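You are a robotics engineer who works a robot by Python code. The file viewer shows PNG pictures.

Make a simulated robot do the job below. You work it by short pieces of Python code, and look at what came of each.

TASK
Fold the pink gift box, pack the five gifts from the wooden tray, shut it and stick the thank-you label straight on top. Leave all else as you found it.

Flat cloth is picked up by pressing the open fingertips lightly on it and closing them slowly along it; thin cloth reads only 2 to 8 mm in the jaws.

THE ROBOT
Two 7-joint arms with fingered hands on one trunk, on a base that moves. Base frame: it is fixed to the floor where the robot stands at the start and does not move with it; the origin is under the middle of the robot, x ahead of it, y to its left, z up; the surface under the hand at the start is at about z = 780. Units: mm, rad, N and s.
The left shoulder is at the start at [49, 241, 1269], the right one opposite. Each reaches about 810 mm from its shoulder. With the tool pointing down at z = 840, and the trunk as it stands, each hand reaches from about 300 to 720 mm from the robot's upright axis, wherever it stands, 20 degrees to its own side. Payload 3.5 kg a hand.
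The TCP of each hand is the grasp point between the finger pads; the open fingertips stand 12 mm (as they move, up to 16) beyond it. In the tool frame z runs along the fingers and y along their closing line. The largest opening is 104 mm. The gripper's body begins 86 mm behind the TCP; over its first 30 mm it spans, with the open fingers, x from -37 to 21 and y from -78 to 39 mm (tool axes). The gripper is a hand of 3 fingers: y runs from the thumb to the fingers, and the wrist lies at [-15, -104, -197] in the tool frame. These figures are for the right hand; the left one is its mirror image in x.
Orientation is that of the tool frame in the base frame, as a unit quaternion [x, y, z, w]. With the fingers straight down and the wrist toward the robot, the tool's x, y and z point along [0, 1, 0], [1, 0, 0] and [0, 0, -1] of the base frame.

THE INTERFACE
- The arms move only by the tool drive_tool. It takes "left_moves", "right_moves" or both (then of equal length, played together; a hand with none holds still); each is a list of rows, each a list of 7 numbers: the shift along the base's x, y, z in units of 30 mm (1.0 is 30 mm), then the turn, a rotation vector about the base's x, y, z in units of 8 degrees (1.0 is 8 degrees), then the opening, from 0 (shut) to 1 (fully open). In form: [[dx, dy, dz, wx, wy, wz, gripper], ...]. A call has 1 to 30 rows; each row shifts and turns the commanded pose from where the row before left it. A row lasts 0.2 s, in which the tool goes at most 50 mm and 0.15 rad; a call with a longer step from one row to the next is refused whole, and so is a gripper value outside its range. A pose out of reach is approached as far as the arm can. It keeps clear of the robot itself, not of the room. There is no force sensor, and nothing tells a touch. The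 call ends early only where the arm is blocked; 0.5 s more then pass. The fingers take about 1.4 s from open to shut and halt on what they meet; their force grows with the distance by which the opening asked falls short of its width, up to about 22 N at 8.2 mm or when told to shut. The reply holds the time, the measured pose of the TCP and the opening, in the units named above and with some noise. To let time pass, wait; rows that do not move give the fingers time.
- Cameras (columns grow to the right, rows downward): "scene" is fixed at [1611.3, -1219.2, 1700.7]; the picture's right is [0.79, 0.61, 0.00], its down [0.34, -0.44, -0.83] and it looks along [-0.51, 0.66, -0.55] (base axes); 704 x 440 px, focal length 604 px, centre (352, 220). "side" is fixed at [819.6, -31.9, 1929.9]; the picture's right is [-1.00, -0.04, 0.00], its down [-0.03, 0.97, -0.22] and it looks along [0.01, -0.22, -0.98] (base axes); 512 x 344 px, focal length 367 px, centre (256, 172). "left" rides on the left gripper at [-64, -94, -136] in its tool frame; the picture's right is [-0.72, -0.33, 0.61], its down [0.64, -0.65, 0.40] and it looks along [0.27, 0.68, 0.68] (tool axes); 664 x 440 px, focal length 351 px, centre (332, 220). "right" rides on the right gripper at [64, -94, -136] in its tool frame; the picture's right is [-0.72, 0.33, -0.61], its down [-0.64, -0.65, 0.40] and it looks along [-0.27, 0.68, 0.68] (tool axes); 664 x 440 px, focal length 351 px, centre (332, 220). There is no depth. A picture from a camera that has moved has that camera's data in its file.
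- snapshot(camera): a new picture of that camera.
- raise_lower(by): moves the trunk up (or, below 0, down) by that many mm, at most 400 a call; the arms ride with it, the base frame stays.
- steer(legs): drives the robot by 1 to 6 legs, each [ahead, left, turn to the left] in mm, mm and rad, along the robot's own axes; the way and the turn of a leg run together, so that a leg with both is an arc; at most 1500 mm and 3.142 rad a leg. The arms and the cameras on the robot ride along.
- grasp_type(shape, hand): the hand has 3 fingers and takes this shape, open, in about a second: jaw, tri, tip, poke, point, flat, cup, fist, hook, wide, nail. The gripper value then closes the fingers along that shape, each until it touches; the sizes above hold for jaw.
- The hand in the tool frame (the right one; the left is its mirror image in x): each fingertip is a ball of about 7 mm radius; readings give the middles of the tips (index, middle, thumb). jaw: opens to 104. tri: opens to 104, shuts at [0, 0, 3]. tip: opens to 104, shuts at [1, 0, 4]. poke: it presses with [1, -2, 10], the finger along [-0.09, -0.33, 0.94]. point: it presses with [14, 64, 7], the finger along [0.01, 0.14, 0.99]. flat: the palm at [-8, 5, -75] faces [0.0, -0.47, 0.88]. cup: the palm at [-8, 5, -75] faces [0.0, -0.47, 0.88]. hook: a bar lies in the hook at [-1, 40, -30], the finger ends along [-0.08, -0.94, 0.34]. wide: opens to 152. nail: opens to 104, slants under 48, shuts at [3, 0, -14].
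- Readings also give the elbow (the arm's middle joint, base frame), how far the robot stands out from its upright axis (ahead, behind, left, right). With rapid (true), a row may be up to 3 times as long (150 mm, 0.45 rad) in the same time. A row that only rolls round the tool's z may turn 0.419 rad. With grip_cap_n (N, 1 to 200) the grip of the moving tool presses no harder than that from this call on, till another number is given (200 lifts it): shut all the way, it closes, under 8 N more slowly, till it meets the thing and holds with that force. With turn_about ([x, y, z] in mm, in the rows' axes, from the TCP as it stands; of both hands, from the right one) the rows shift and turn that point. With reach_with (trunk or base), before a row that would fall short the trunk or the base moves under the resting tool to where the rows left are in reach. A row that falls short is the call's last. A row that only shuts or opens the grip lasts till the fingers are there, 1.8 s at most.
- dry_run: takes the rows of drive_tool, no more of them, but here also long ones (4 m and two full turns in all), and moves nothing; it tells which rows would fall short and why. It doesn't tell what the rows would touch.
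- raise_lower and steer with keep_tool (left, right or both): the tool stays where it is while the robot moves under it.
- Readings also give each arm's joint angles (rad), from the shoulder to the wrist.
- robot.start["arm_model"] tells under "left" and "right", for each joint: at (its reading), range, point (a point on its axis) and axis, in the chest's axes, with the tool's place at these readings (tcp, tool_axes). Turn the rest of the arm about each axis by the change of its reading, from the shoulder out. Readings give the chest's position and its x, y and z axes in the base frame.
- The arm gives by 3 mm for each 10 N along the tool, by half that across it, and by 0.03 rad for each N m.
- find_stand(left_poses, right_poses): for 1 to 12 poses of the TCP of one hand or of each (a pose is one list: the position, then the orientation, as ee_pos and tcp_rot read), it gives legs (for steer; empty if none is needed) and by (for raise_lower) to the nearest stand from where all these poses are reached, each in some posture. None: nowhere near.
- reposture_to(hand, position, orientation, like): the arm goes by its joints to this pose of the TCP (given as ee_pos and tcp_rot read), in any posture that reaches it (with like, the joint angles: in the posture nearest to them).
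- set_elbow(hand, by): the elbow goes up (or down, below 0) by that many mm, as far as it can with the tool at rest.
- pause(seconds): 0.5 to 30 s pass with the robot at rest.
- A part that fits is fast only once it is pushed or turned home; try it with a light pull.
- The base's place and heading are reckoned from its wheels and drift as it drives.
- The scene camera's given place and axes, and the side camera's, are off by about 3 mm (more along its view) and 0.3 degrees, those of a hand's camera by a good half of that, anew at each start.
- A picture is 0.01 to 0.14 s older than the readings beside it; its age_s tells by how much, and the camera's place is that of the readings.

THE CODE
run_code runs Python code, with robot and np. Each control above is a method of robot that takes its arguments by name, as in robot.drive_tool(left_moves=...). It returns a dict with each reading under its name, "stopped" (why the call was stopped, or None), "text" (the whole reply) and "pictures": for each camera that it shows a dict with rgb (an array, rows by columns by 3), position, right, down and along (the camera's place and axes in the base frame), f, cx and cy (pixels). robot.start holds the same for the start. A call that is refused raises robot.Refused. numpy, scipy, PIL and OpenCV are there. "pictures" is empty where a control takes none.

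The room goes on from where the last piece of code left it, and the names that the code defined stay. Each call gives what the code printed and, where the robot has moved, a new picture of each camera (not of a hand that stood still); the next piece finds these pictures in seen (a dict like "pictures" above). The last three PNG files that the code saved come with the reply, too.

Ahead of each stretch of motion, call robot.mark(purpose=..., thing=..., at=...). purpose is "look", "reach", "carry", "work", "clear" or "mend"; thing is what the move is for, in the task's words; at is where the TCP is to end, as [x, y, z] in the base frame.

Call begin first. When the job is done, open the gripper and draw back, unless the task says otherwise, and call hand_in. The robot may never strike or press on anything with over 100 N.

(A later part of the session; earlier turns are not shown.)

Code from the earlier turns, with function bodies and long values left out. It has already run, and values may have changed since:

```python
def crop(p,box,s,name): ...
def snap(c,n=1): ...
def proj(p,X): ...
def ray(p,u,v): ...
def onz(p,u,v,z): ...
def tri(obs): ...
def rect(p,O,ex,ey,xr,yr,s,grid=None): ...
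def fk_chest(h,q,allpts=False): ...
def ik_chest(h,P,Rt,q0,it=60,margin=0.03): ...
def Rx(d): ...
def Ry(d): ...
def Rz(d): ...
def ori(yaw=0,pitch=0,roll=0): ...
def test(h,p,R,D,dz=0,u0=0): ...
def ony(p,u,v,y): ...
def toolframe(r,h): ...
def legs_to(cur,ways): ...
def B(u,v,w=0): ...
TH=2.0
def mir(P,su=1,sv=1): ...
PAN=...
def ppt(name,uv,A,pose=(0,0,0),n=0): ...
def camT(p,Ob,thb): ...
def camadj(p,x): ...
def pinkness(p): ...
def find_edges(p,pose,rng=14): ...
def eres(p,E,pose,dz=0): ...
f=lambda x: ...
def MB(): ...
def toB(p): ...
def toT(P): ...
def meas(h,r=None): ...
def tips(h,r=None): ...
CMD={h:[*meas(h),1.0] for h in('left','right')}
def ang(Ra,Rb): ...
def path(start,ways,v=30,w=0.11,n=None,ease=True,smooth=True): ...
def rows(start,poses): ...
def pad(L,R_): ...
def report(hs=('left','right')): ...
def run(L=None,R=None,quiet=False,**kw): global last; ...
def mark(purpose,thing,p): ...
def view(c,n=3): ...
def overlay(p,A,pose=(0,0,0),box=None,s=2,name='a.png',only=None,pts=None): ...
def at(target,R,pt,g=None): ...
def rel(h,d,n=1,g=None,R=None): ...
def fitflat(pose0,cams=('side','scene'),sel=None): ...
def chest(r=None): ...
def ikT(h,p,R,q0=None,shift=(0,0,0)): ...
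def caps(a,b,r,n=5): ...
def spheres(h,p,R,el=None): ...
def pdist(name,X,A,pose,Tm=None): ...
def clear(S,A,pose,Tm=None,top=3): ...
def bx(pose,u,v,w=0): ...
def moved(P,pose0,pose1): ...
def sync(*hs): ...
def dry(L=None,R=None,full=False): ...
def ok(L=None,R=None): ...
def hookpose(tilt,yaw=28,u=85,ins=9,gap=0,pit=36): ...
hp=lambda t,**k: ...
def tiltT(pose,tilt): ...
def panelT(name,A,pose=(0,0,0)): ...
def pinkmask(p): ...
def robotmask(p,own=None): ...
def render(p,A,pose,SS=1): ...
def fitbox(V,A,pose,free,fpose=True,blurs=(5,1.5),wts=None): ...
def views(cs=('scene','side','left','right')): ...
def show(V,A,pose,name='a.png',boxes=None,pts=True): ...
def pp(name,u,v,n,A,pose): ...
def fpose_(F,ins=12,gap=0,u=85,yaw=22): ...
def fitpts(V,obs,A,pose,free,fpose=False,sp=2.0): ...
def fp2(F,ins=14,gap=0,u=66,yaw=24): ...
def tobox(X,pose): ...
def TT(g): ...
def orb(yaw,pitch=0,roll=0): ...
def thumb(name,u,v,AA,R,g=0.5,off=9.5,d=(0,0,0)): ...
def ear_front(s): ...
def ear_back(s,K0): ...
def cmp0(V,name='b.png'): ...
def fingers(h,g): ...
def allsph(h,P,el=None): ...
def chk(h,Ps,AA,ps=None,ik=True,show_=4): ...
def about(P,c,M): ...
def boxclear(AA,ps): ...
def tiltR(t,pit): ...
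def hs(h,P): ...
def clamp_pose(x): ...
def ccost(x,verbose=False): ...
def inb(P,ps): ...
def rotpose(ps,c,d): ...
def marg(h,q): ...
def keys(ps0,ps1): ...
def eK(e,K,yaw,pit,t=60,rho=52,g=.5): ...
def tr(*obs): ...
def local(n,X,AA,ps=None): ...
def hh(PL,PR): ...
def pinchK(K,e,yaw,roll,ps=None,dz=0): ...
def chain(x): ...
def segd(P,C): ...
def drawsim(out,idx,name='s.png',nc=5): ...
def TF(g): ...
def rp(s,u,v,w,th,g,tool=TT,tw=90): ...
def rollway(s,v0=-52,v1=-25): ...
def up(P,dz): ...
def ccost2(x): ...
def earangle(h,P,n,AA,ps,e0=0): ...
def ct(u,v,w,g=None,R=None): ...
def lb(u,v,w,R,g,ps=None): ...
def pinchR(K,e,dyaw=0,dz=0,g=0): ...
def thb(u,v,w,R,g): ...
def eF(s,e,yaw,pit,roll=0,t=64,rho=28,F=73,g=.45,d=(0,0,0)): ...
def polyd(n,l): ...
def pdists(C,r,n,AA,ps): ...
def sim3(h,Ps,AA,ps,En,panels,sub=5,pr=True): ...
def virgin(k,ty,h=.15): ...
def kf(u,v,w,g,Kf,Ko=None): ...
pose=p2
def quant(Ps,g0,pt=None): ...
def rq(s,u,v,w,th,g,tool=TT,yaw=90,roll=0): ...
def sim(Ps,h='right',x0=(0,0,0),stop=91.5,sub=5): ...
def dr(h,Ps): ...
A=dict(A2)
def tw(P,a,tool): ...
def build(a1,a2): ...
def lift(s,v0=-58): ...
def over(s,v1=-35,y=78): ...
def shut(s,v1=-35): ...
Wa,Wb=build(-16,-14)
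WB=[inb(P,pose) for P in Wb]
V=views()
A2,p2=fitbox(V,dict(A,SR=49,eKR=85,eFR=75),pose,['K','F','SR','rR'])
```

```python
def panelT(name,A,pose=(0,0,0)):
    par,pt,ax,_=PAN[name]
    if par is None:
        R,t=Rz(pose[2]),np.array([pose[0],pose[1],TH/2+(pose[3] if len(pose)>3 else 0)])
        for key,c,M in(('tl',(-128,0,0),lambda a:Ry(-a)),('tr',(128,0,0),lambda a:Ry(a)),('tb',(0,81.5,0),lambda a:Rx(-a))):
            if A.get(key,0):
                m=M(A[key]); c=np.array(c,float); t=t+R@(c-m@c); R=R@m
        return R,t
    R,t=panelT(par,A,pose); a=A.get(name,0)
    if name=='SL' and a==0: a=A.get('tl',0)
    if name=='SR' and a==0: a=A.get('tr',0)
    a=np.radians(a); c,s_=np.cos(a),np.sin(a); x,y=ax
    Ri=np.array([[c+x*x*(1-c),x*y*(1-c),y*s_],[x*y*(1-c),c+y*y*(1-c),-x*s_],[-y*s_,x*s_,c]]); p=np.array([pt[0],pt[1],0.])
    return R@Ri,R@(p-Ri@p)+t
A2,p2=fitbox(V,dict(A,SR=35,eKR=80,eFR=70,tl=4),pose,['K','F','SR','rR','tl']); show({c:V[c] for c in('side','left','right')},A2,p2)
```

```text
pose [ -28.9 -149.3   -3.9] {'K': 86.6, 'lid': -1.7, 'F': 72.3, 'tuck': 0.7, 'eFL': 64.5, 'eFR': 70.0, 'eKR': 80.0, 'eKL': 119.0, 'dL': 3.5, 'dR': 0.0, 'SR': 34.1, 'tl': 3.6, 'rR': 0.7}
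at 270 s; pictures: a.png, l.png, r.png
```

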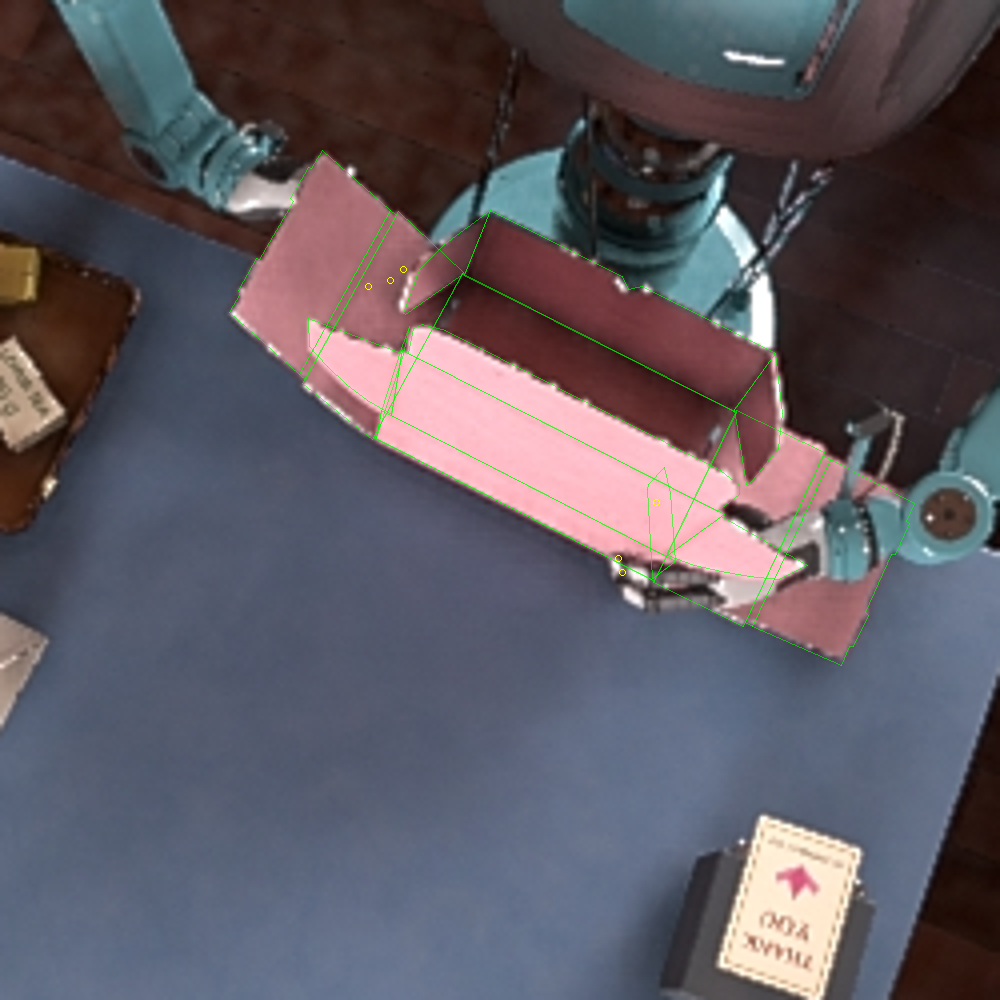

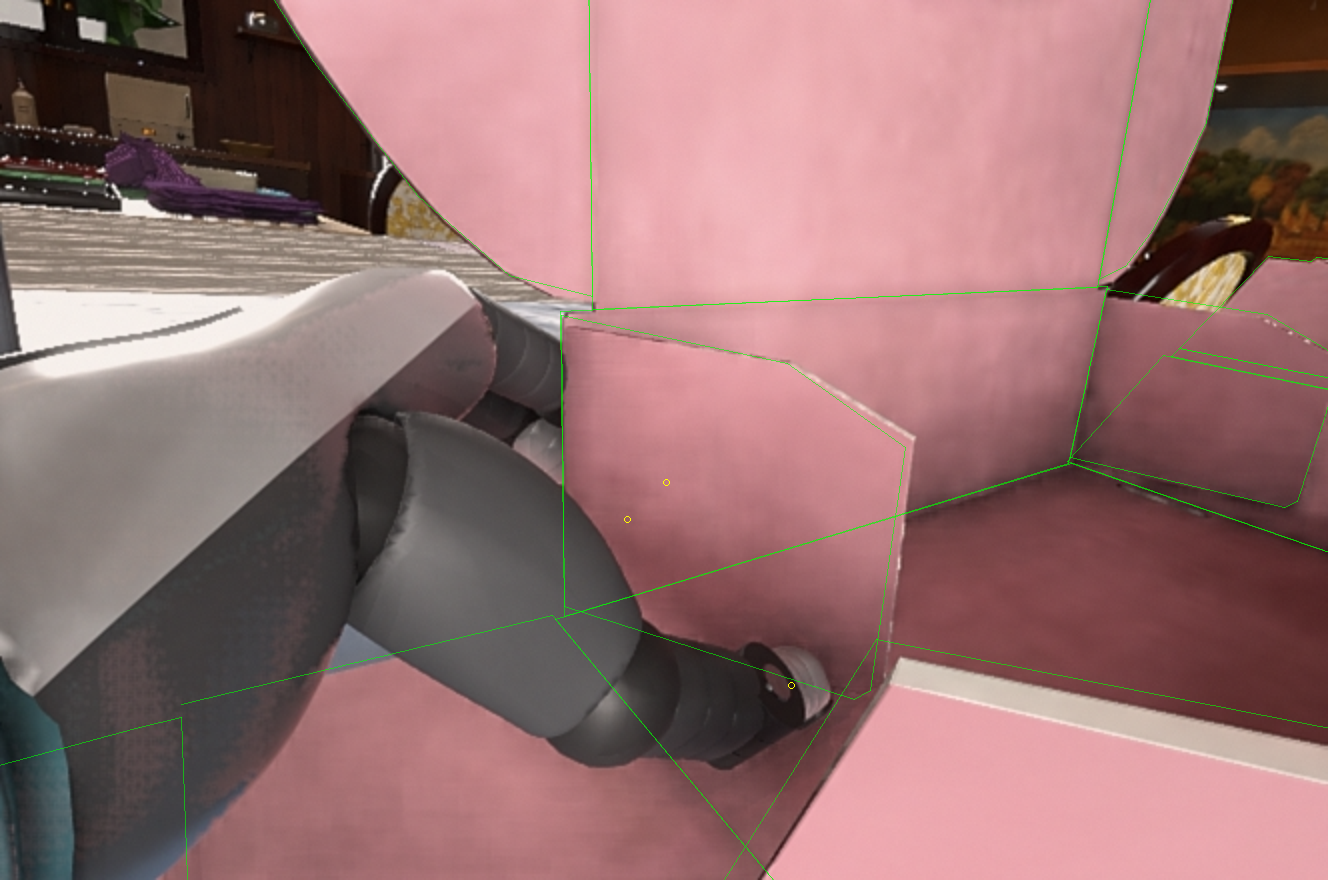

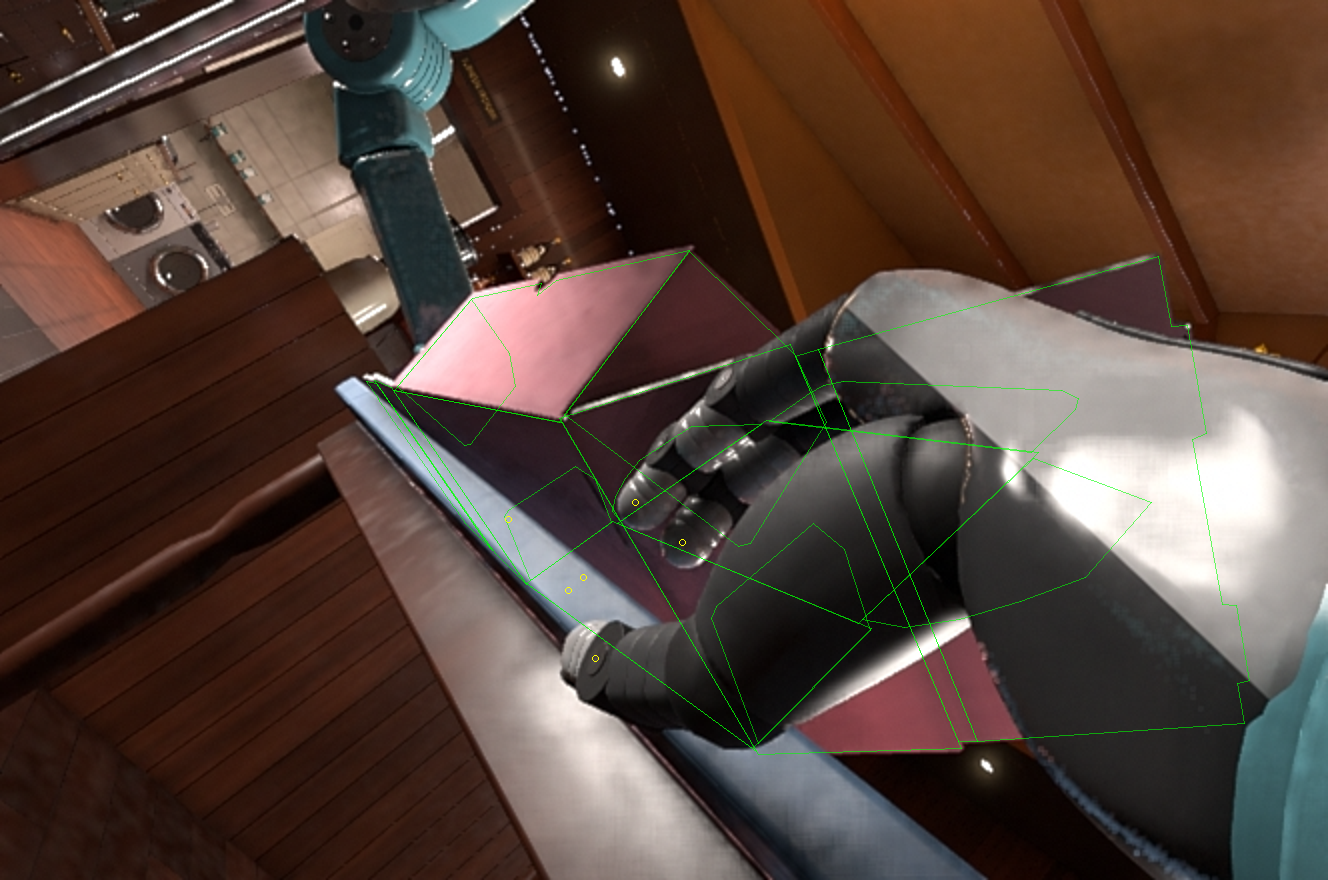

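```python
run(None,WB[5:9])
V=views(); A2,p2=fitbox(V,dict(A,SR=84,eKR=90,eFR=88,tl=1),pose,['K','F','SR','rR','tl']); show({c:V[c] for c in('scene','side','left')},A2,p2,boxes={'scene':(100,60,420,380)})
```

```text
right p [ 127.5 -209.5   46.2] err [ 1.4 -0.9 -0.4] rot [ 0.2 -0.  -0.2] w 31.8 q [ 1.15  0.87 -2.37  1.55 -2.35 -1.26  2.86]
   tips [[112.5, -215.9, 60.6], [115.8, -199.7, 67.3], [137.2, -205.4, 25.7]] tool [[5.8, 20.7, 3.5], [-11.9, 22.9, 3.3], [-0.6, -22.8, 2.8]] elb [ 447. -292.  310.]
pose [ -29.1 -149.3   -4.1] {'K': 87.6, 'lid': -1.7, 'F': 66.6, 'tuck': 0.7, 'eFL': 64.5, 'eFR': 88.0, 'eKR': 90.0, 'eKL': 119.0, 'dL': 3.5, 'dR': 0.0, 'SR': 82.8, 'tl': 0.0, 'rR': 2.4}
at 272 s; pictures: scene, right, side, a.png, l.png
```

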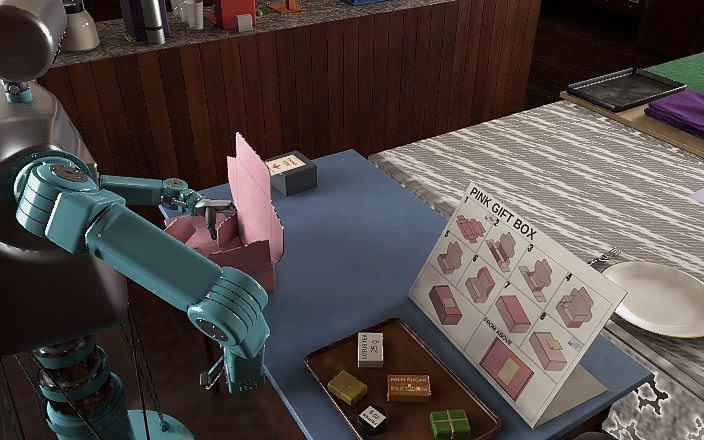

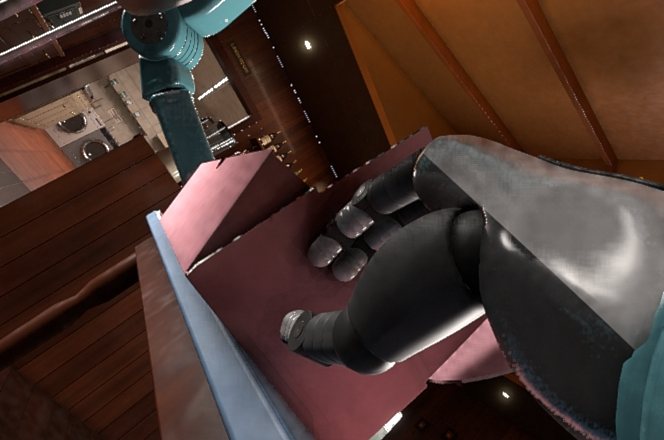

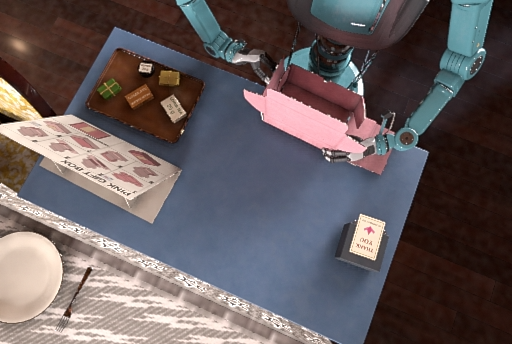

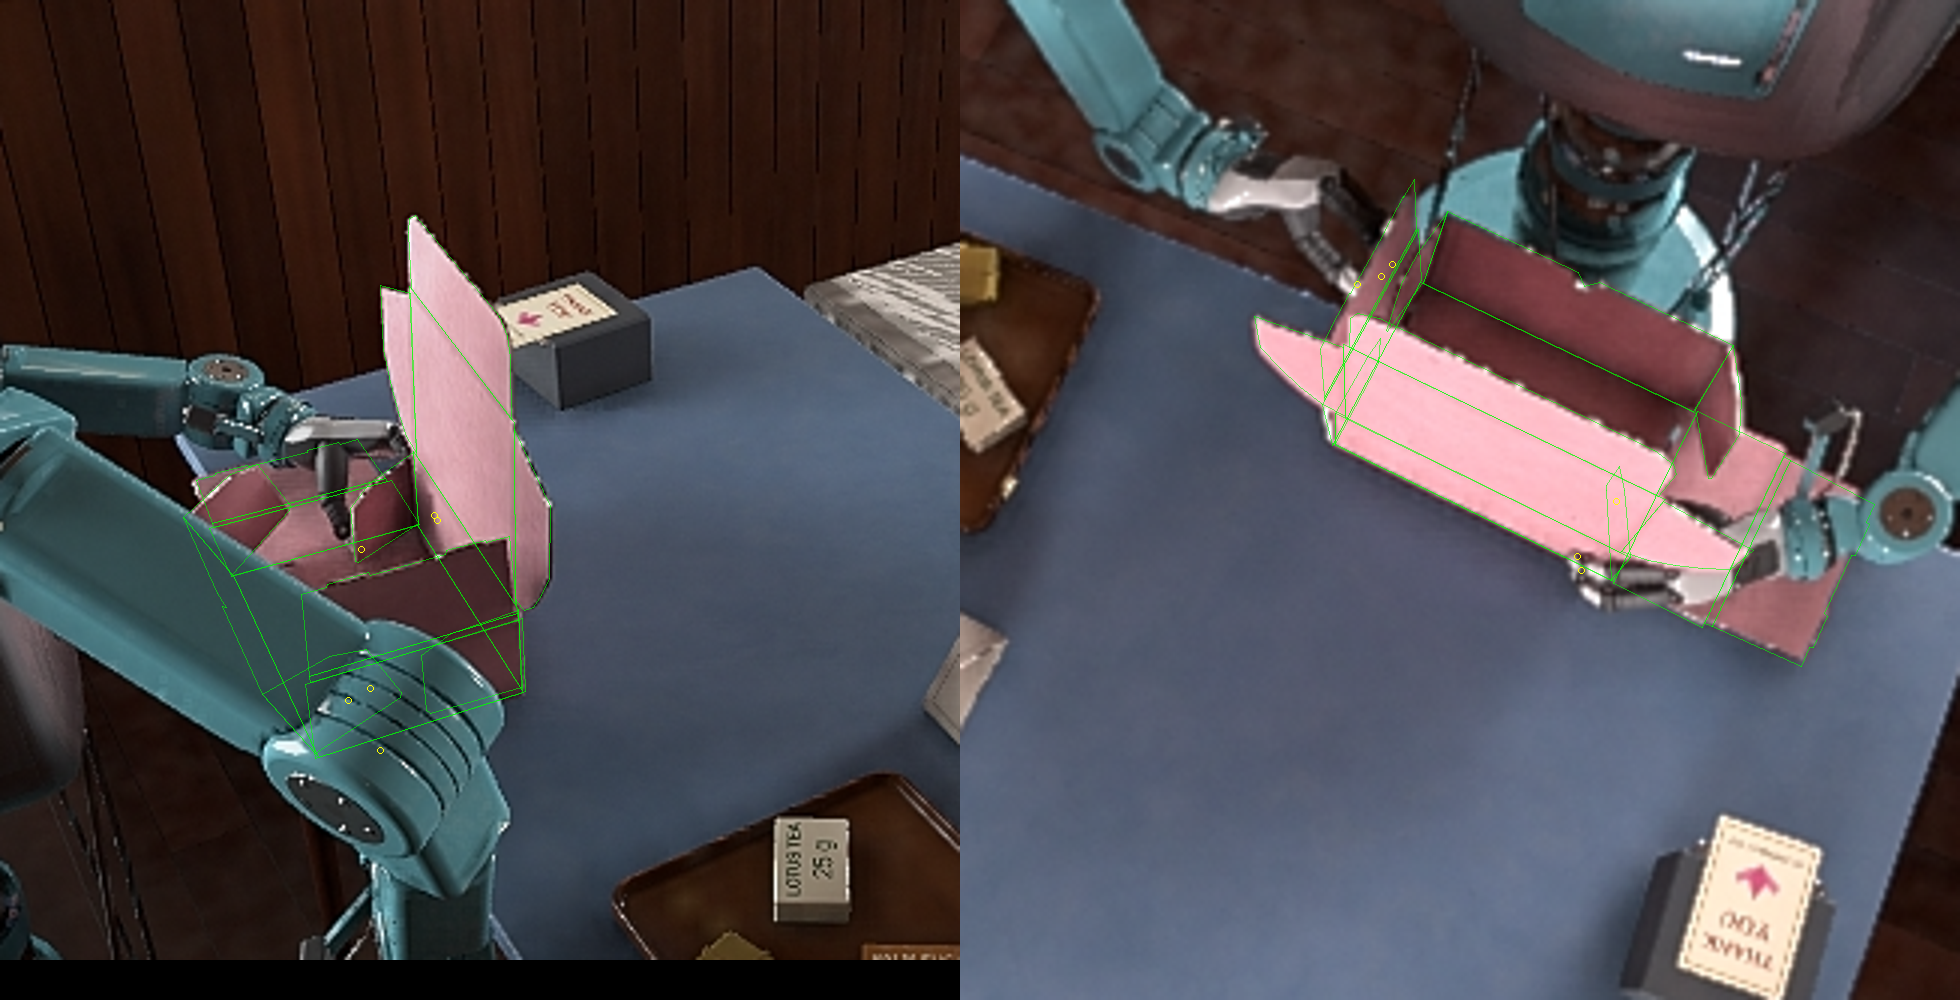

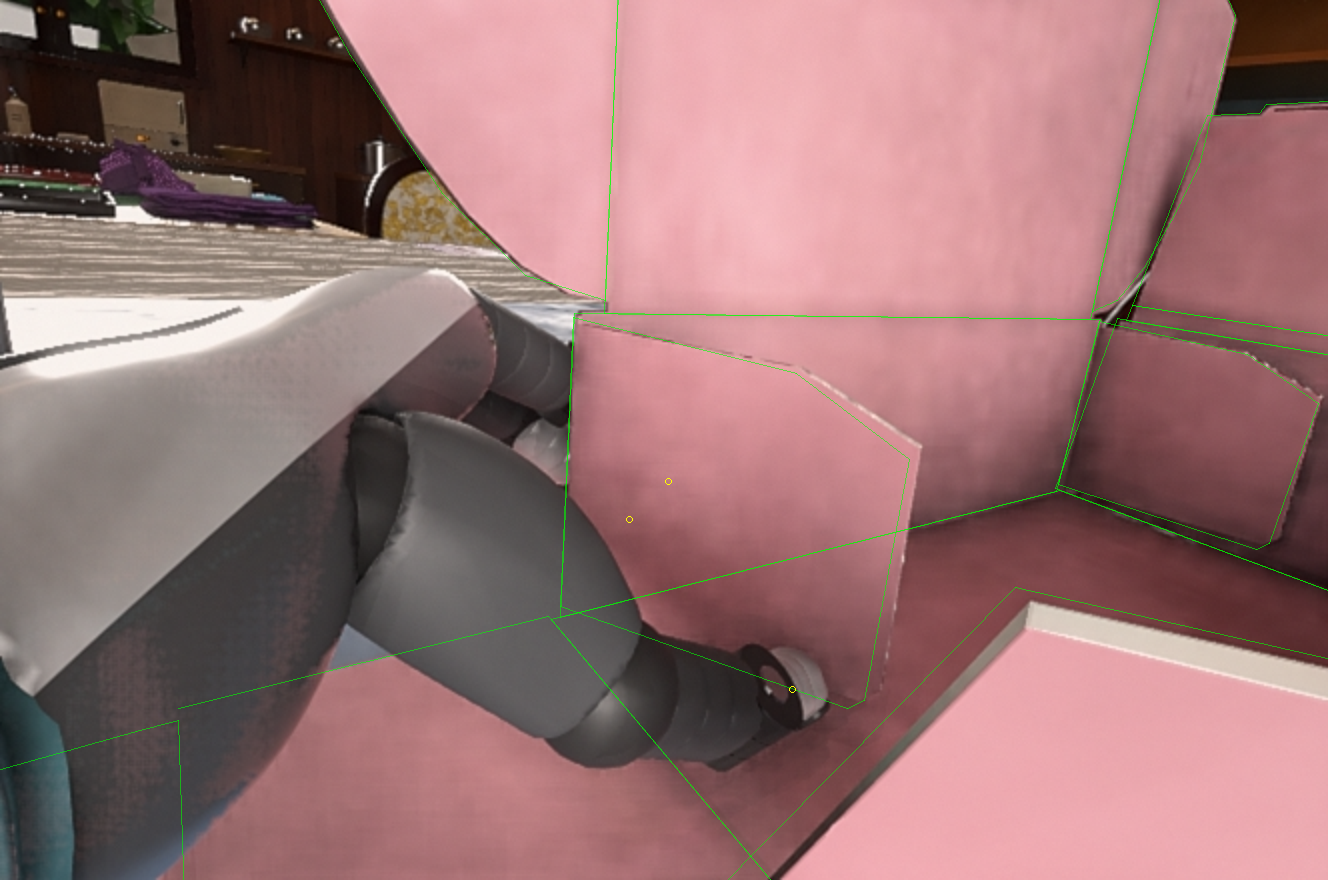

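```python
A=dict(A2,tl=0); pose=p2
def tf(h,th,fi,zh):
    "pose from thumb tip, finger tips and a wished tool z (box frame)"
    th=np.array(th,float); y=np.array(fi,float)-th; d=np.linalg.norm(y); y/=d; z=np.array(zh,float); z-=y*(z@y); z/=np.linalg.norm(z); g=(d-14.7)/104
    return at(th,np.c_[np.cross(y,z),y,z],TT(g),g)
KA={'a00':tf('right',(122,-125,48),(182,-42,48),(-.7,.5,-.5)),'a0':tf('right',(114,-99,50),(139,-25,72),(-.8,.4,-.45)),'a1':tf('right',(112,-94,52),(134,-28,118),(-.8,.5,-.35)),
'a15':tf('right',(112,-93,52),(100,-28,112),(-.65,.4,-.6)),'a2':tf('right',(112,-93,52),(82,-28,93),(-.45,.3,-.84)),'a3':tf('right',(144,-90,54),(82,-30,92),(-.45,.2,-.84)),'a4':tf('right',(138,-45,55),(80,-32,88),(-.45,0,-.84)),'sh':shut(1)[2]}
for nm,q0 in(('A',[1.0,.8,-1.8,2.,.2,-.9,1.]),('B',[.3,1.,-1.,1.7,0,.9,.7]),('cur',None)):
    q=q0; print(nm)
    for k,P in KA.items():
        P=inb(P,pose); q,e,er,el=ikT('right',P[0],P[1],q); print('  ',k,round(P[2],2),round(e),q.round(2),el.round())
```

```text
A
   a00 0.84 0 [-0.51  0.68 -0.74  2.24 -1.22 -0.8   2.71] [ 409. -587.  224.]
   a0 0.64 0 [-0.3   0.8  -0.84  2.13 -1.53 -0.63  2.89] [ 435. -534.  224.]
   a1 0.78 0 [ 0.31  0.87 -1.62  1.92 -1.81 -1.25  2.95] [ 444. -420.  226.]
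   a15 0.72 0 [ 0.19  0.98 -1.35  2.17 -1.55 -0.8   2.43] [ 466. -440.  247.]
   a2 0.65 0 [ 0.15  0.93 -1.19  2.36 -0.77 -0.74  1.56] [ 458. -442.  237.]
   a3 0.77 0 [ 0.41  1.09 -1.25  2.37 -0.23 -0.49  1.14] [ 486. -404.  284.]
   a4 0.51 0 [ 1.14  1.06 -1.85  2.05 -0.14  0.16  1.09] [ 480. -318.  342.]
   sh 0.32 0 [ 1.77  0.69 -2.43  2.13  0.57 -0.19  0.67] [ 406. -215.  436.]
B
   a00 0.84 0 [-0.86 -0.11 -0.1   2.24  0.68 -0.17  0.36] [ 198. -696.  246.]
   a0 0.64 0 [-0.64  0.36 -0.31  2.12  0.8   0.09  0.31] [ 333. -637.  210.]
   a1 0.78 0 [-0.41  0.62 -0.65  1.92  0.71  0.72  0.19] [ 393. -569.  204.]
   a15 0.72 0 [-0.49  0.59 -0.47  2.17  0.83  0.17 -0.22] [ 390. -588.  211.]
   a2 0.65 0 [-0.54  0.27 -0.29  2.36  0.41 -0.5  -0.15] [ 306. -620.  188.]
   a3 0.77 0 [-0.28  0.66 -0.38  2.37  0.64 -0.64 -0.1 ] [ 409. -530.  201.]
   a4 0.51 0 [ 0.23  0.9  -0.71  2.06  1.69 -0.61 -1.  ] [ 456. -415.  239.]
   sh 0.32 0 [ 0.59  0.82 -0.98  2.13  1.12 -0.98 -0.44] [ 435. -345.  246.]
cur
   a00 0.84 0 [-0.4   0.76 -0.87  2.24 -1.21 -0.91  2.77] [ 425. -560.  224.]
   a0 0.64 0 [-0.27  0.82 -0.87  2.13 -1.52 -0.66  2.9 ] [ 438. -528.  225.]
   a1 0.78 0 [ 0.32  0.87 -1.62  1.92 -1.8  -1.26  2.95] [ 444. -419.  226.]
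   a15 0.72 0 [ 0.19  0.98 -1.36  2.17 -1.55 -0.8   2.43] [ 466. -440.  247.]
   a2 0.65 0 [ 0.16  0.93 -1.19  2.36 -0.77 -0.74  1.56] [ 458. -442.  237.]
   a3 0.77 0 [ 0.41  1.09 -1.25  2.37 -0.23 -0.49  1.14] [ 486. -404.  284.]
   a4 0.51 0 [ 1.14  1.06 -1.85  2.05 -0.14  0.16  1.09] [ 480. -318.  342.]
   sh 0.32 0 [ 1.77  0.69 -2.43  2.13  0.57 -0.19  0.67] [ 406. -215.  436.]
at 272 s; pictures: none, as the robot has not moved
```

```python
cur=(tobox(CMD['right'][0],pose),Rz(-pose[2])@CMD['right'][1],CMD['right'][2]); print(cur[0]+cur[1]@TT(cur[2]),cur[0]+cur[1]@TF(cur[2]))
def trial(way,v=16,pr=True):
    Ps=quant(path(CMD['right'],[inb(P,pose) for P in way],v=v,w=.11,ease=False),CMD['right'][2]); q=None; o=[]
    for P in Ps:
        q,e,er,el=ikT('right',P[0],P[1],q); o.append((round(e),round(float(q[2]),1),round(float(q[6]),1)))
    if pr: print(len(Ps),o[::2]); print('   ',dr('right',Ps[:30]))
    return Ps
b1=tf('right',(170,-70,35),(148,-46,66),(-.72,.45,-.52)); b2=tf('right',(158,-108,44),(146,-40,68),(-.75,.3,-.6)); b3=tf('right',(118,-122,50),(143,-34,70),(-.75,.35,-.58)); a0=tf('right',(113,-97,51),(141,-28,72),(-.75,.38,-.52))
trial([b1,b2,b3,a0,KA['a1'],KA['a15'],KA['a2']])
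c1=tf('right',(180,-58,45),(147,-48,68),(-.5,.35,-.8)); c2=tf('right',(165,-105,52),(147,-42,68),(-.6,.1,-.8))
trial([c1,c2,b3,a0,KA['a1'],KA['a15'],KA['a2']]);
```

```text
[167.93 -44.    26.06] [144.98 -47.8   63.92]
30 [(0, -2.3, 2.9), (0, -2.1, 2.9), (0, -2.0, 2.8), (0, -1.7, 2.7), (0, -1.5, 2.7), (0, -1.2, 2.7), (0, -0.5, 2.0), (0, -0.3, 1.6), (0, -0.3, 1.5), (0, -0.2, 1.2), (0, -0.2, 0.9), (0, -0.4, 0.6), (0, -0.4, 0.3), (0, -0.4, 0.2), (0, -0.4, 0.2)]
    every row is in reach
33 [(0, -2.3, 2.9), (0, -2.2, 2.8), (0, -1.8, 2.5), (0, -1.4, 2.3), (0, -0.9, 1.9), (0, -0.8, 1.6), (0, -0.7, 1.5), (0, -0.6, 1.5), (0, -0.5, 1.6), (0, -0.3, 1.5), (0, -0.3, 1.4), (0, -0.2, 1.1), (0, -0.3, 0.8), (0, -0.4, 0.5), (0, -0.4, 0.2), (0, -0.4, 0.2), (0, -0.4, 0.3)]
    every row is in reach
at 272 s; pictures: scene, side
```

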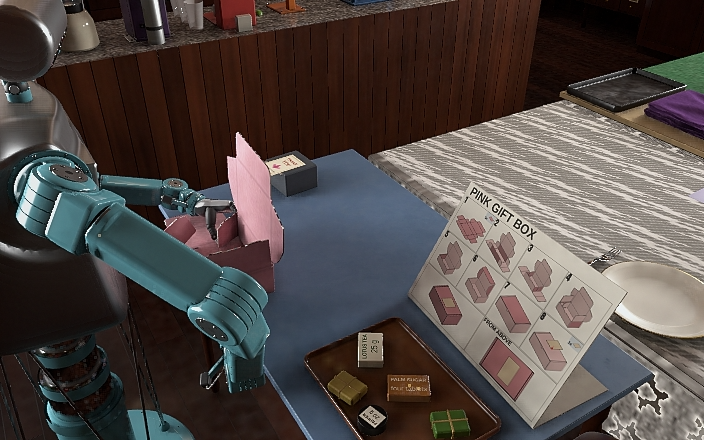

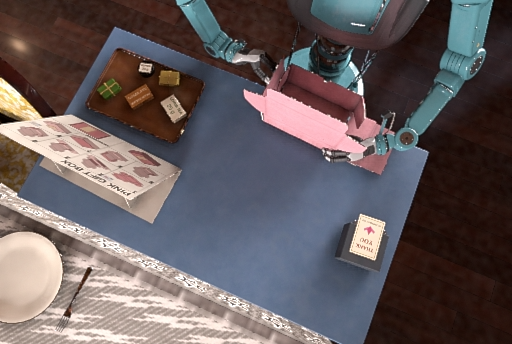

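```python
EnR={'SR':lambda a:1.6*(a-48)**2+1500*max(0,a-91.5)**2,'rR':virgin(8,100,.25),'IR':virgin(8,100,.25),'F':lambda a:1.6*(a-69)**2}
a0=tf('right',(113,-96,51),(139,-28,72),(-.75,.38,-.52))
Ps=trial([b1,b2,b3,a0,KA['a1'],KA['a15'],KA['a2']],pr=False)
rs=sim3('right',[tuple(CMD['right'])]+Ps,dict(A,IR=0,rR=0),pose,EnR,['SR','rR','IR','F','eFR'],sub=3)
chk('right',Ps,{'K':88,'SR':150,'F':40,'eKR':90},ik=False)
```

```text
0 {'SR': 89, 'rR': 0, 'IR': 0, 'F': 69} ['fing-SR@[205, -60, -9]', 'fing-rR@[205, -60, -9]'] low cam -16
1 {'SR': 89, 'rR': 0, 'IR': 0, 'F': 69} ['fing-SR@[206, -57, -9]', 'fing-rR@[206, -57, -9]'] low cam -5
2 {'SR': 89, 'rR': 0, 'IR': 0, 'F': 69} ['fing-SR@[207, -54, -9]', 'fing-rR@[207, -54, -9]'] low cam 8
3 {'SR': 90, 'rR': 0, 'IR': 0, 'F': 69} ['fing-SR@[208, -52, -9]', 'fing-rR@[208, -52, -9]', 'fing-eFR@[182, -145, -10]'] low thumb 21
4 {'SR': 90, 'rR': 0, 'IR': 0, 'F': 69} ['fing-SR@[208, -49, -9]', 'fing-rR@[208, -49, -9]', 'fing-eFR@[185, -145, -10]'] low thumb 22
5 {'SR': 90, 'rR': 0, 'IR': 0, 'F': 69} ['fing-SR@[208, -47, -9]', 'fing-rR@[208, -47, -9]', 'fing-eFR@[187, -144, -10]'] low thumb 24
6 {'SR': 89, 'rR': 0, 'IR': 0, 'F': 69} ['fing-SR@[208, -45, -9]', 'fing-rR@[208, -45, -9]'] low thumb 25
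7 {'SR': 89, 'rR': 0, 'IR': 0, 'F': 69} ['fing-SR@[208, -43, -9]', 'fing-rR@[208, -43, -9]'] low thumb 27
8 {'SR': 88, 'rR': 1, 'IR': 0, 'F': 69} ['fing-SR@[210, -40, -9]', 'fing-rR@[210, -40, -9]', 'fing-IR@[210, -40, -9]'] low thumb 27
9 {'SR': 87, 'rR': 1, 'IR': 0, 'F': 69} ['fing-SR@[211, -38, -9]', 'fing-rR@[211, -38, -9]', 'fing-IR@[211, -38, -9]'] low thumb 28
10 {'SR': 87, 'rR': 1, 'IR': 0, 'F': 69} ['fing-SR@[212, -36, -9]', 'fing-rR@[212, -36, -9]', 'fing-IR@[212, -36, -9]'] low thumb 29
11 {'SR': 86, 'rR': 1, 'IR': 0, 'F': 69} ['fing-SR@[212, -34, -9]', 'fing-rR@[212, -34, -9]', 'fing-IR@[212, -34, -9]'] low thumb 30
12 {'SR': 86, 'rR': 0, 'IR': 0, 'F': 69} ['fing-SR@[200, -44, -8]', 'fing-rR@[211, -32, -10]', 'fing-IR@[211, -32, -10]'] low thumb 33
13 {'SR': 86, 'rR': 0, 'IR': 0, 'F': 69} ['fing-SR@[199, -42, -8]'] low thumb 36
14 {'SR': 86, 'rR': 0, 'IR': 0, 'F': 69} ['fing-SR@[200, -40, -8]'] low thumb 36
15 {'SR': 87, 'rR': 0, 'IR': 0, 'F': 69} ['fing-SR@[201, -38, -8]'] low thumb 38
16 {'SR': 89, 'rR': 0, 'IR': 0, 'F': 69} ['fing-SR@[201, -36, -8]'] low thumb 39
17 {'SR': 88, 'rR': 0, 'IR': 0, 'F': 69} ['fing-SR@[201, -34, -8]'] low thumb 41
18 {'SR': 91, 'rR': 0, 'IR': 0, 'F': 76} ['fing-SR@[203, -28, -8]', 'thumb-F@[114, -134, -6]!-3', 'thumb-eFR@[116, -148, -3]!-1'] low thumb 42
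19 {'SR': 92, 'rR': 1, 'IR': 0, 'F': 83} ['fing-SR@[209, -27, -8]', 'fing-rR@[209, -27, -8]', 'thumb-F@[112, -132, -9]', 'fing-eFR@[190, -156, -6]'] low thumb 42
20 {'SR': 92, 'rR': 6, 'IR': 2, 'F': 85} ['fing-rR@[218, -28, -8]', 'fing-IR@[218, -28, -8]', 'thumb-F@[113, -134, -9]'] low thumb 44
21 {'SR': 91, 'rR': 4, 'IR': 3, 'F': 84} ['fing-IR@[230, -28, -8]', 'thumb-F@[112, -135, -9]'] low wrist 41
22 {'SR': 90, 'rR': 5, 'IR': 4, 'F': 85} ['fing-IR@[241, -29, -8]', 'thumb-F@[112, -136, -9]'] low wrist 29
23 {'SR': 90, 'rR': 6, 'IR': 5, 'F': 88} ['fing-IR@[246, -32, -8]', 'thumb-F@[113, -134, -9]'] low wrist 15
24 {'SR': 92, 'rR': 10, 'IR': 8, 'F': 87} ['fing-IR@[246, -31, -8]', 'thumb-F@[114, -133, -9]'] low wrist 32
25 {'SR': 92, 'rR': 21, 'IR': 12, 'F': 87} ['fing-IR@[247, -30, -8]', 'thumb-F@[113, -133, -9]'] low thumb 43
26 {'SR': 92, 'rR': 33, 'IR': 12, 'F': 87} ['fing-IR@[250, -30, -8]', 'thumb-F@[112, -132, -9]'] low thumb 43
27 {'SR': 92, 'rR': 43, 'IR': 12, 'F': 86} ['fing-IR@[254, -30, -8]', 'thumb-F@[112, -132, -9]'] low thumb 43
28 {'SR': 92, 'rR': 55, 'IR': 12, 'F': 88} ['fing-IR@[240, -22, -8]', 'thumb-F@[112, -134, -9]'] low thumb 44
29 {'SR': 92, 'rR': 66, 'IR': 12, 'F': 87} ['fing-IR@[241, -21, -8]', 'thumb-F@[112, -133, -9]'] low thumb 44
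30 {'SR': 86, 'rR': 78, 'IR': 17, 'F': 88} ['fing-IR@[250, -22, -8]', 'thumb-F@[112, -133, -9]'] low thumb 43
 chk right 30 ikerr 0 [('thumb', 'eFR', 2, '@15'), ('thumb', 'F', 2, '@16'), ('thenar', 'eFR', 24, '@4'), ('thumb', 'table', 25, '@0'), ('fing', 'eKR', 28, '@18'), ('palm', 'eFR', 28, '@22')]
at 272 s; pictures: none, as the robot has not moved
```

```python
a0=tf('right',(113,-97,51),(142,-28,72),(-.75,.38,-.52)); a1=tf('right',(112,-93,52),(136,-28,118),(-.8,.5,-.35))
Ps=trial([b1,b2,b3,a0,a1],pr=False); t=dr('right',Ps); print(t)
mark('work','front wall and right side wall of the pink gift box',Ps[-1][0])
if t.startswith('every'): run(None,Ps)
V=views(); A2,p2=fitbox(V,dict(A,SR=89,rR=4,IR=4,F=86,eFR=90),pose,['K','F','SR','rR']); show({c:V[c] for c in('scene','side','right')},A2,p2,boxes={'scene':(100,60,420,380)}); print([tobox(t,p2).round(1).tolist() for t in tips('right')])
```

```text
every row is in reach
right p [  93.5 -219.4   86.5] err [0.9 0.7 0.4] rot [0.  0.1 0.2] w 80.6 q [ 0.61  0.81 -2.01  1.9  -1.66 -1.5   2.92]
   tips [[101.3, -186.3, 123.3], [111.9, -182.1, 110.0], [76.5, -249.5, 52.1]] tool [[5.8, 49.5, 4.5], [-11.3, 46.3, 3.1], [0.1, -48.7, 3.3]] elb [ 430. -361.  233.]
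pose [ -28.8 -149.4   -3.8] {'K': 87.1, 'lid': -1.7, 'F': 88.9, 'tuck': 0.7, 'eFL': 64.5, 'eFR': 90.0, 'eKR': 90.0, 'eKL': 119.0, 'dL': 3.5, 'dR': 0.0, 'SR': 87.7, 'tl': 0.0, 'rR': 16.1, 'IR': 4.0}
[[132.3, -28.2, 123.3], [142.6, -23.3, 110.0], [111.7, -92.9, 52.1]]
at 277 s; pictures: scene, right, side, a.png, r.png
```

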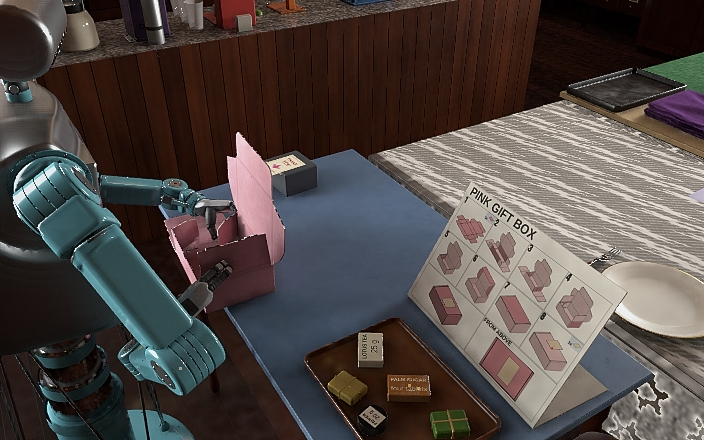

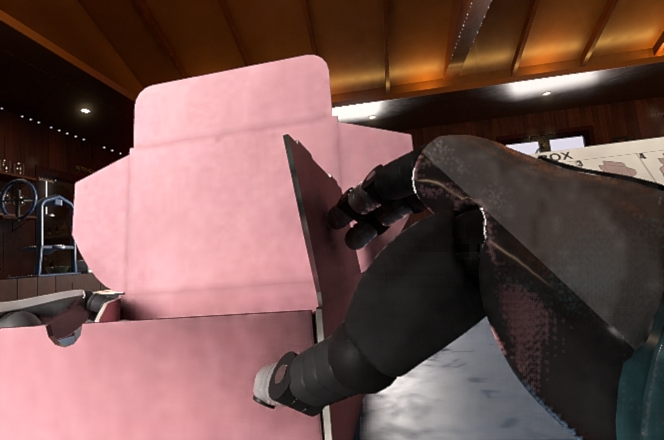

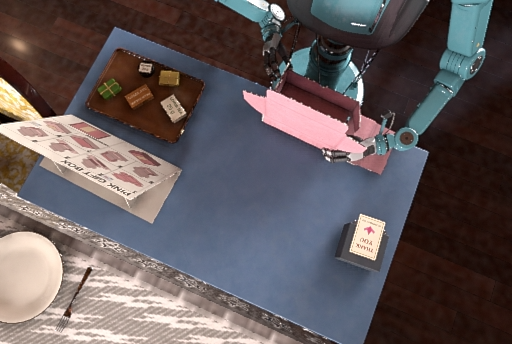

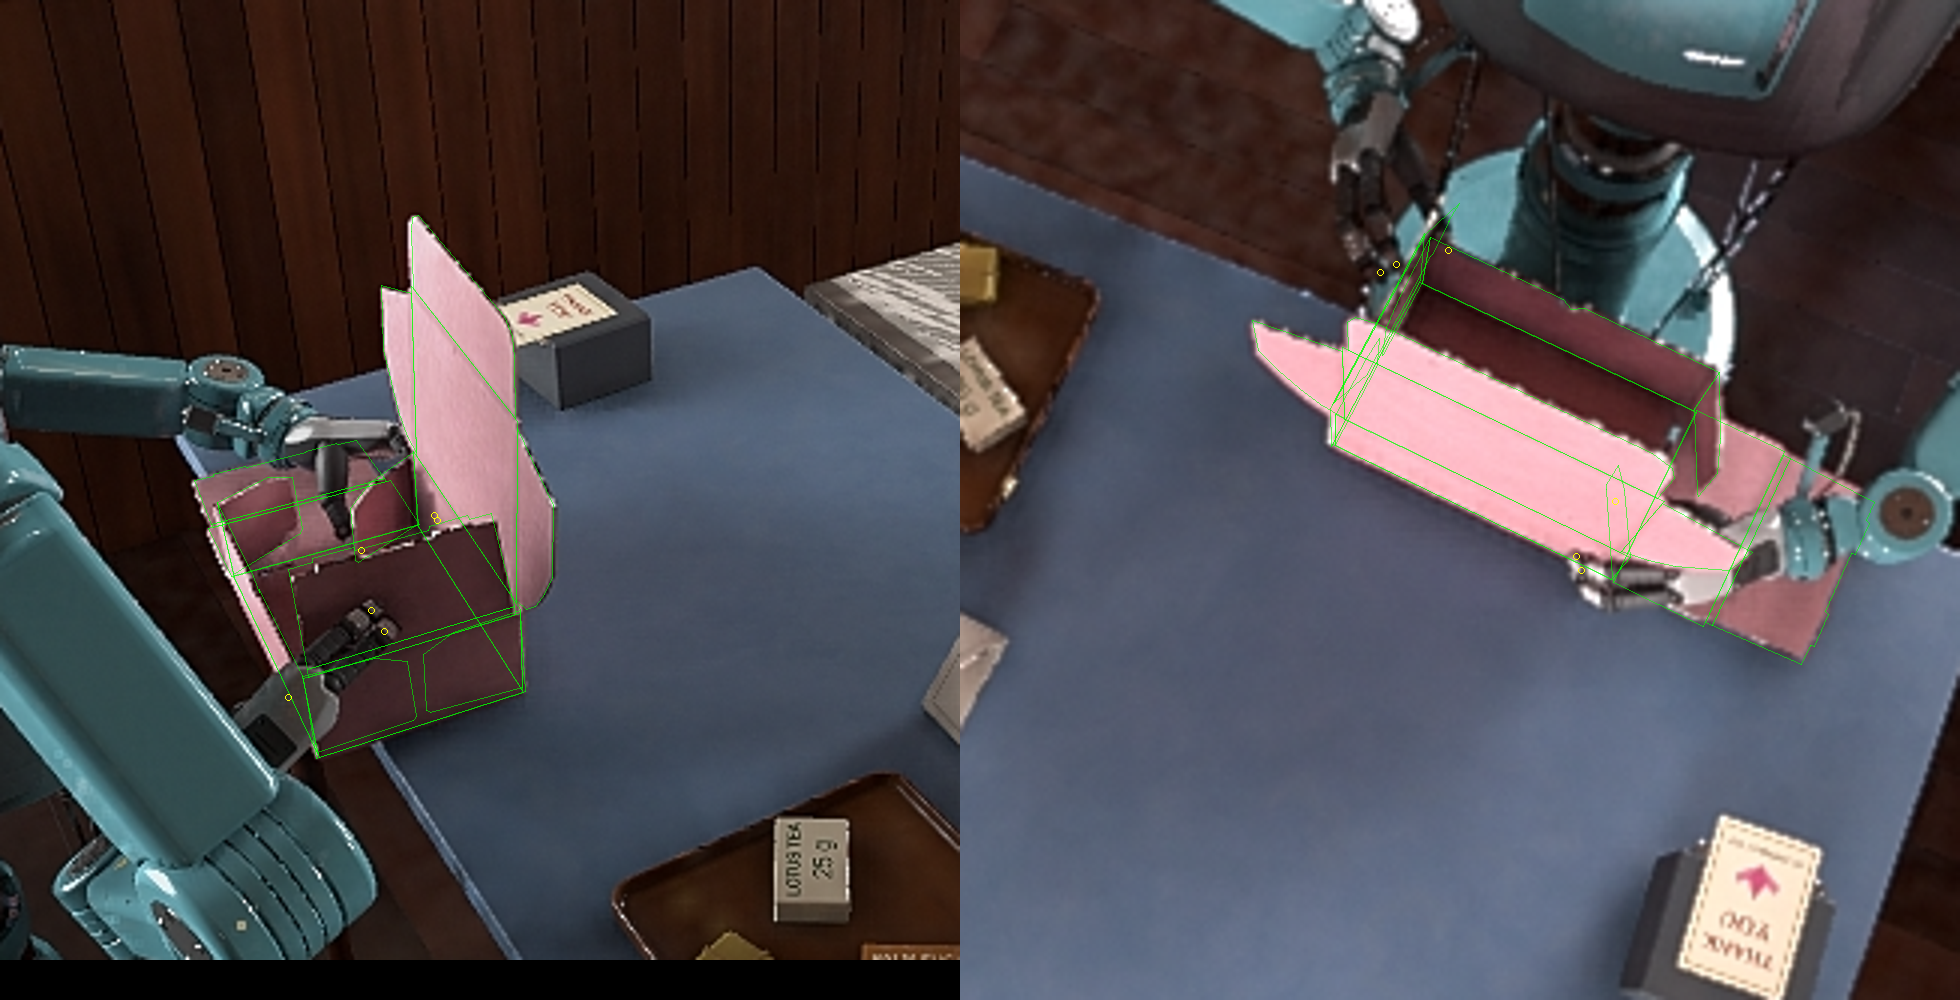

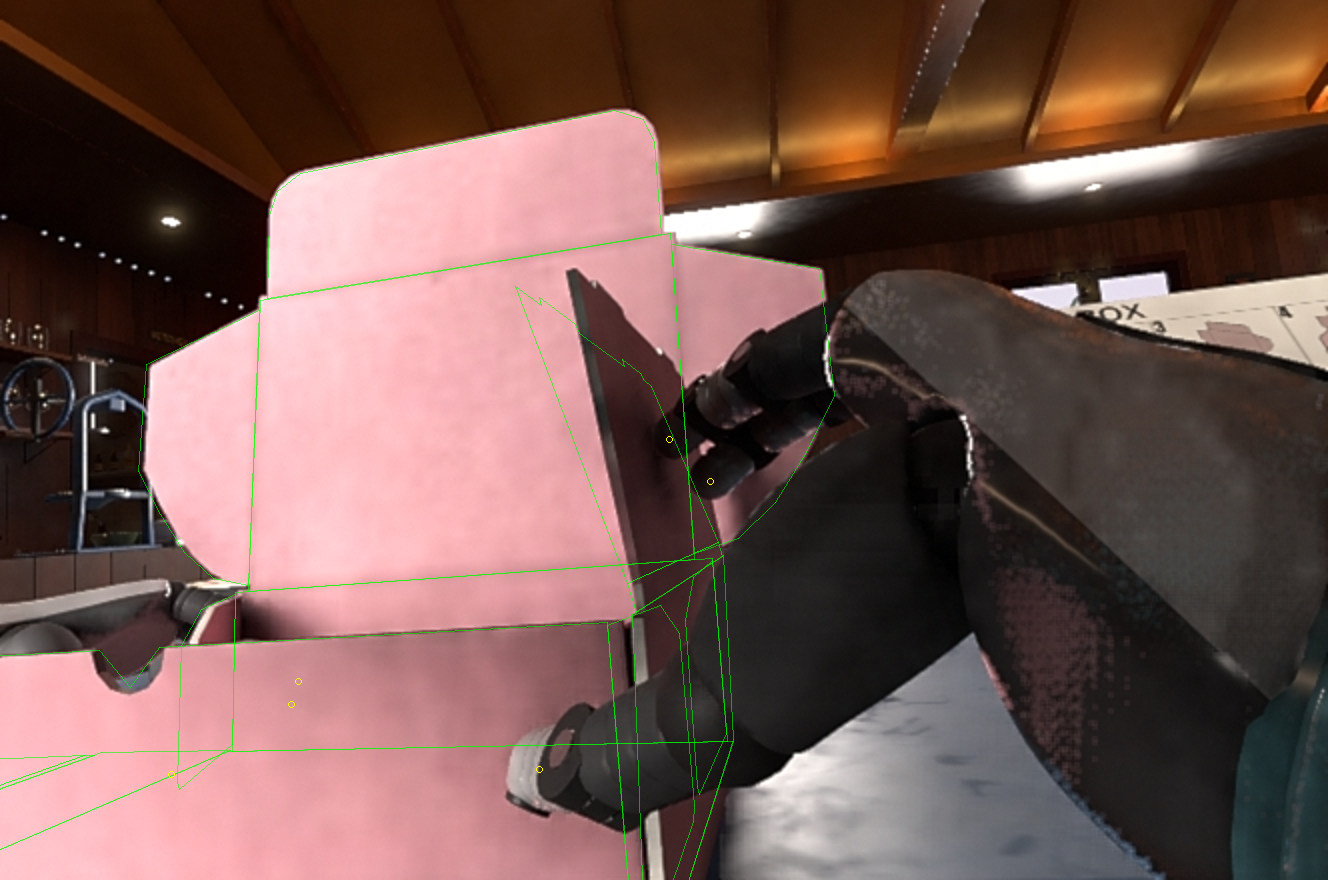

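```python
A=dict(A2,rR=7,IR=4); pose=p2
a15=tf('right',(112,-93.5,52),(102,-28,113),(-.65,.4,-.6)); a2=tf('right',(112,-93.5,52),(86,-28,97),(-.47,.3,-.83))
Ps=trial([a15,a2],v=12,pr=False); t=dr('right',Ps); print(t,[round(P[2],2) for P in Ps])
mark('work','right inner wall of the pink gift box',Ps[-1][0])
if t.startswith('every'): run(None,Ps)
V=views(); A2=dict(A,SR=89,rR=55,IR=30); show({c:V[c] for c in('scene','side','right','left')},A2,pose,boxes={'scene':(100,60,420,380)}); print([tobox(t,pose).round(1).tolist() for t in tips('right')])
```

```text
every row is in reach [np.float64(0.78), np.float64(0.78), np.float64(0.74), np.float64(0.74), np.float64(0.74), np.float64(0.68), np.float64(0.68)]
right p [  67.9 -217.8   79.8] err [ 0.7 -0.3  2.7] rot [ 0.2  0.  -0.2] w 67.7 q [ 0.89  0.92 -2.06  2.35 -0.98 -1.13  2.05]
   tips [[50.6, -185.9, 99.4], [66.0, -176.7, 97.2], [76.8, -246.2, 57.2]] tool [[5.5, 40.6, 4.9], [-12.3, 42.8, 3.1], [-0.7, -37.3, 2.8]] elb [ 452. -328.  282.]
[[81.7, -31.1, 99.4], [96.4, -21.0, 97.2], [111.8, -89.6, 57.2]]
at 279 s; pictures: scene, right, side, a.png, l.png, r.png
```

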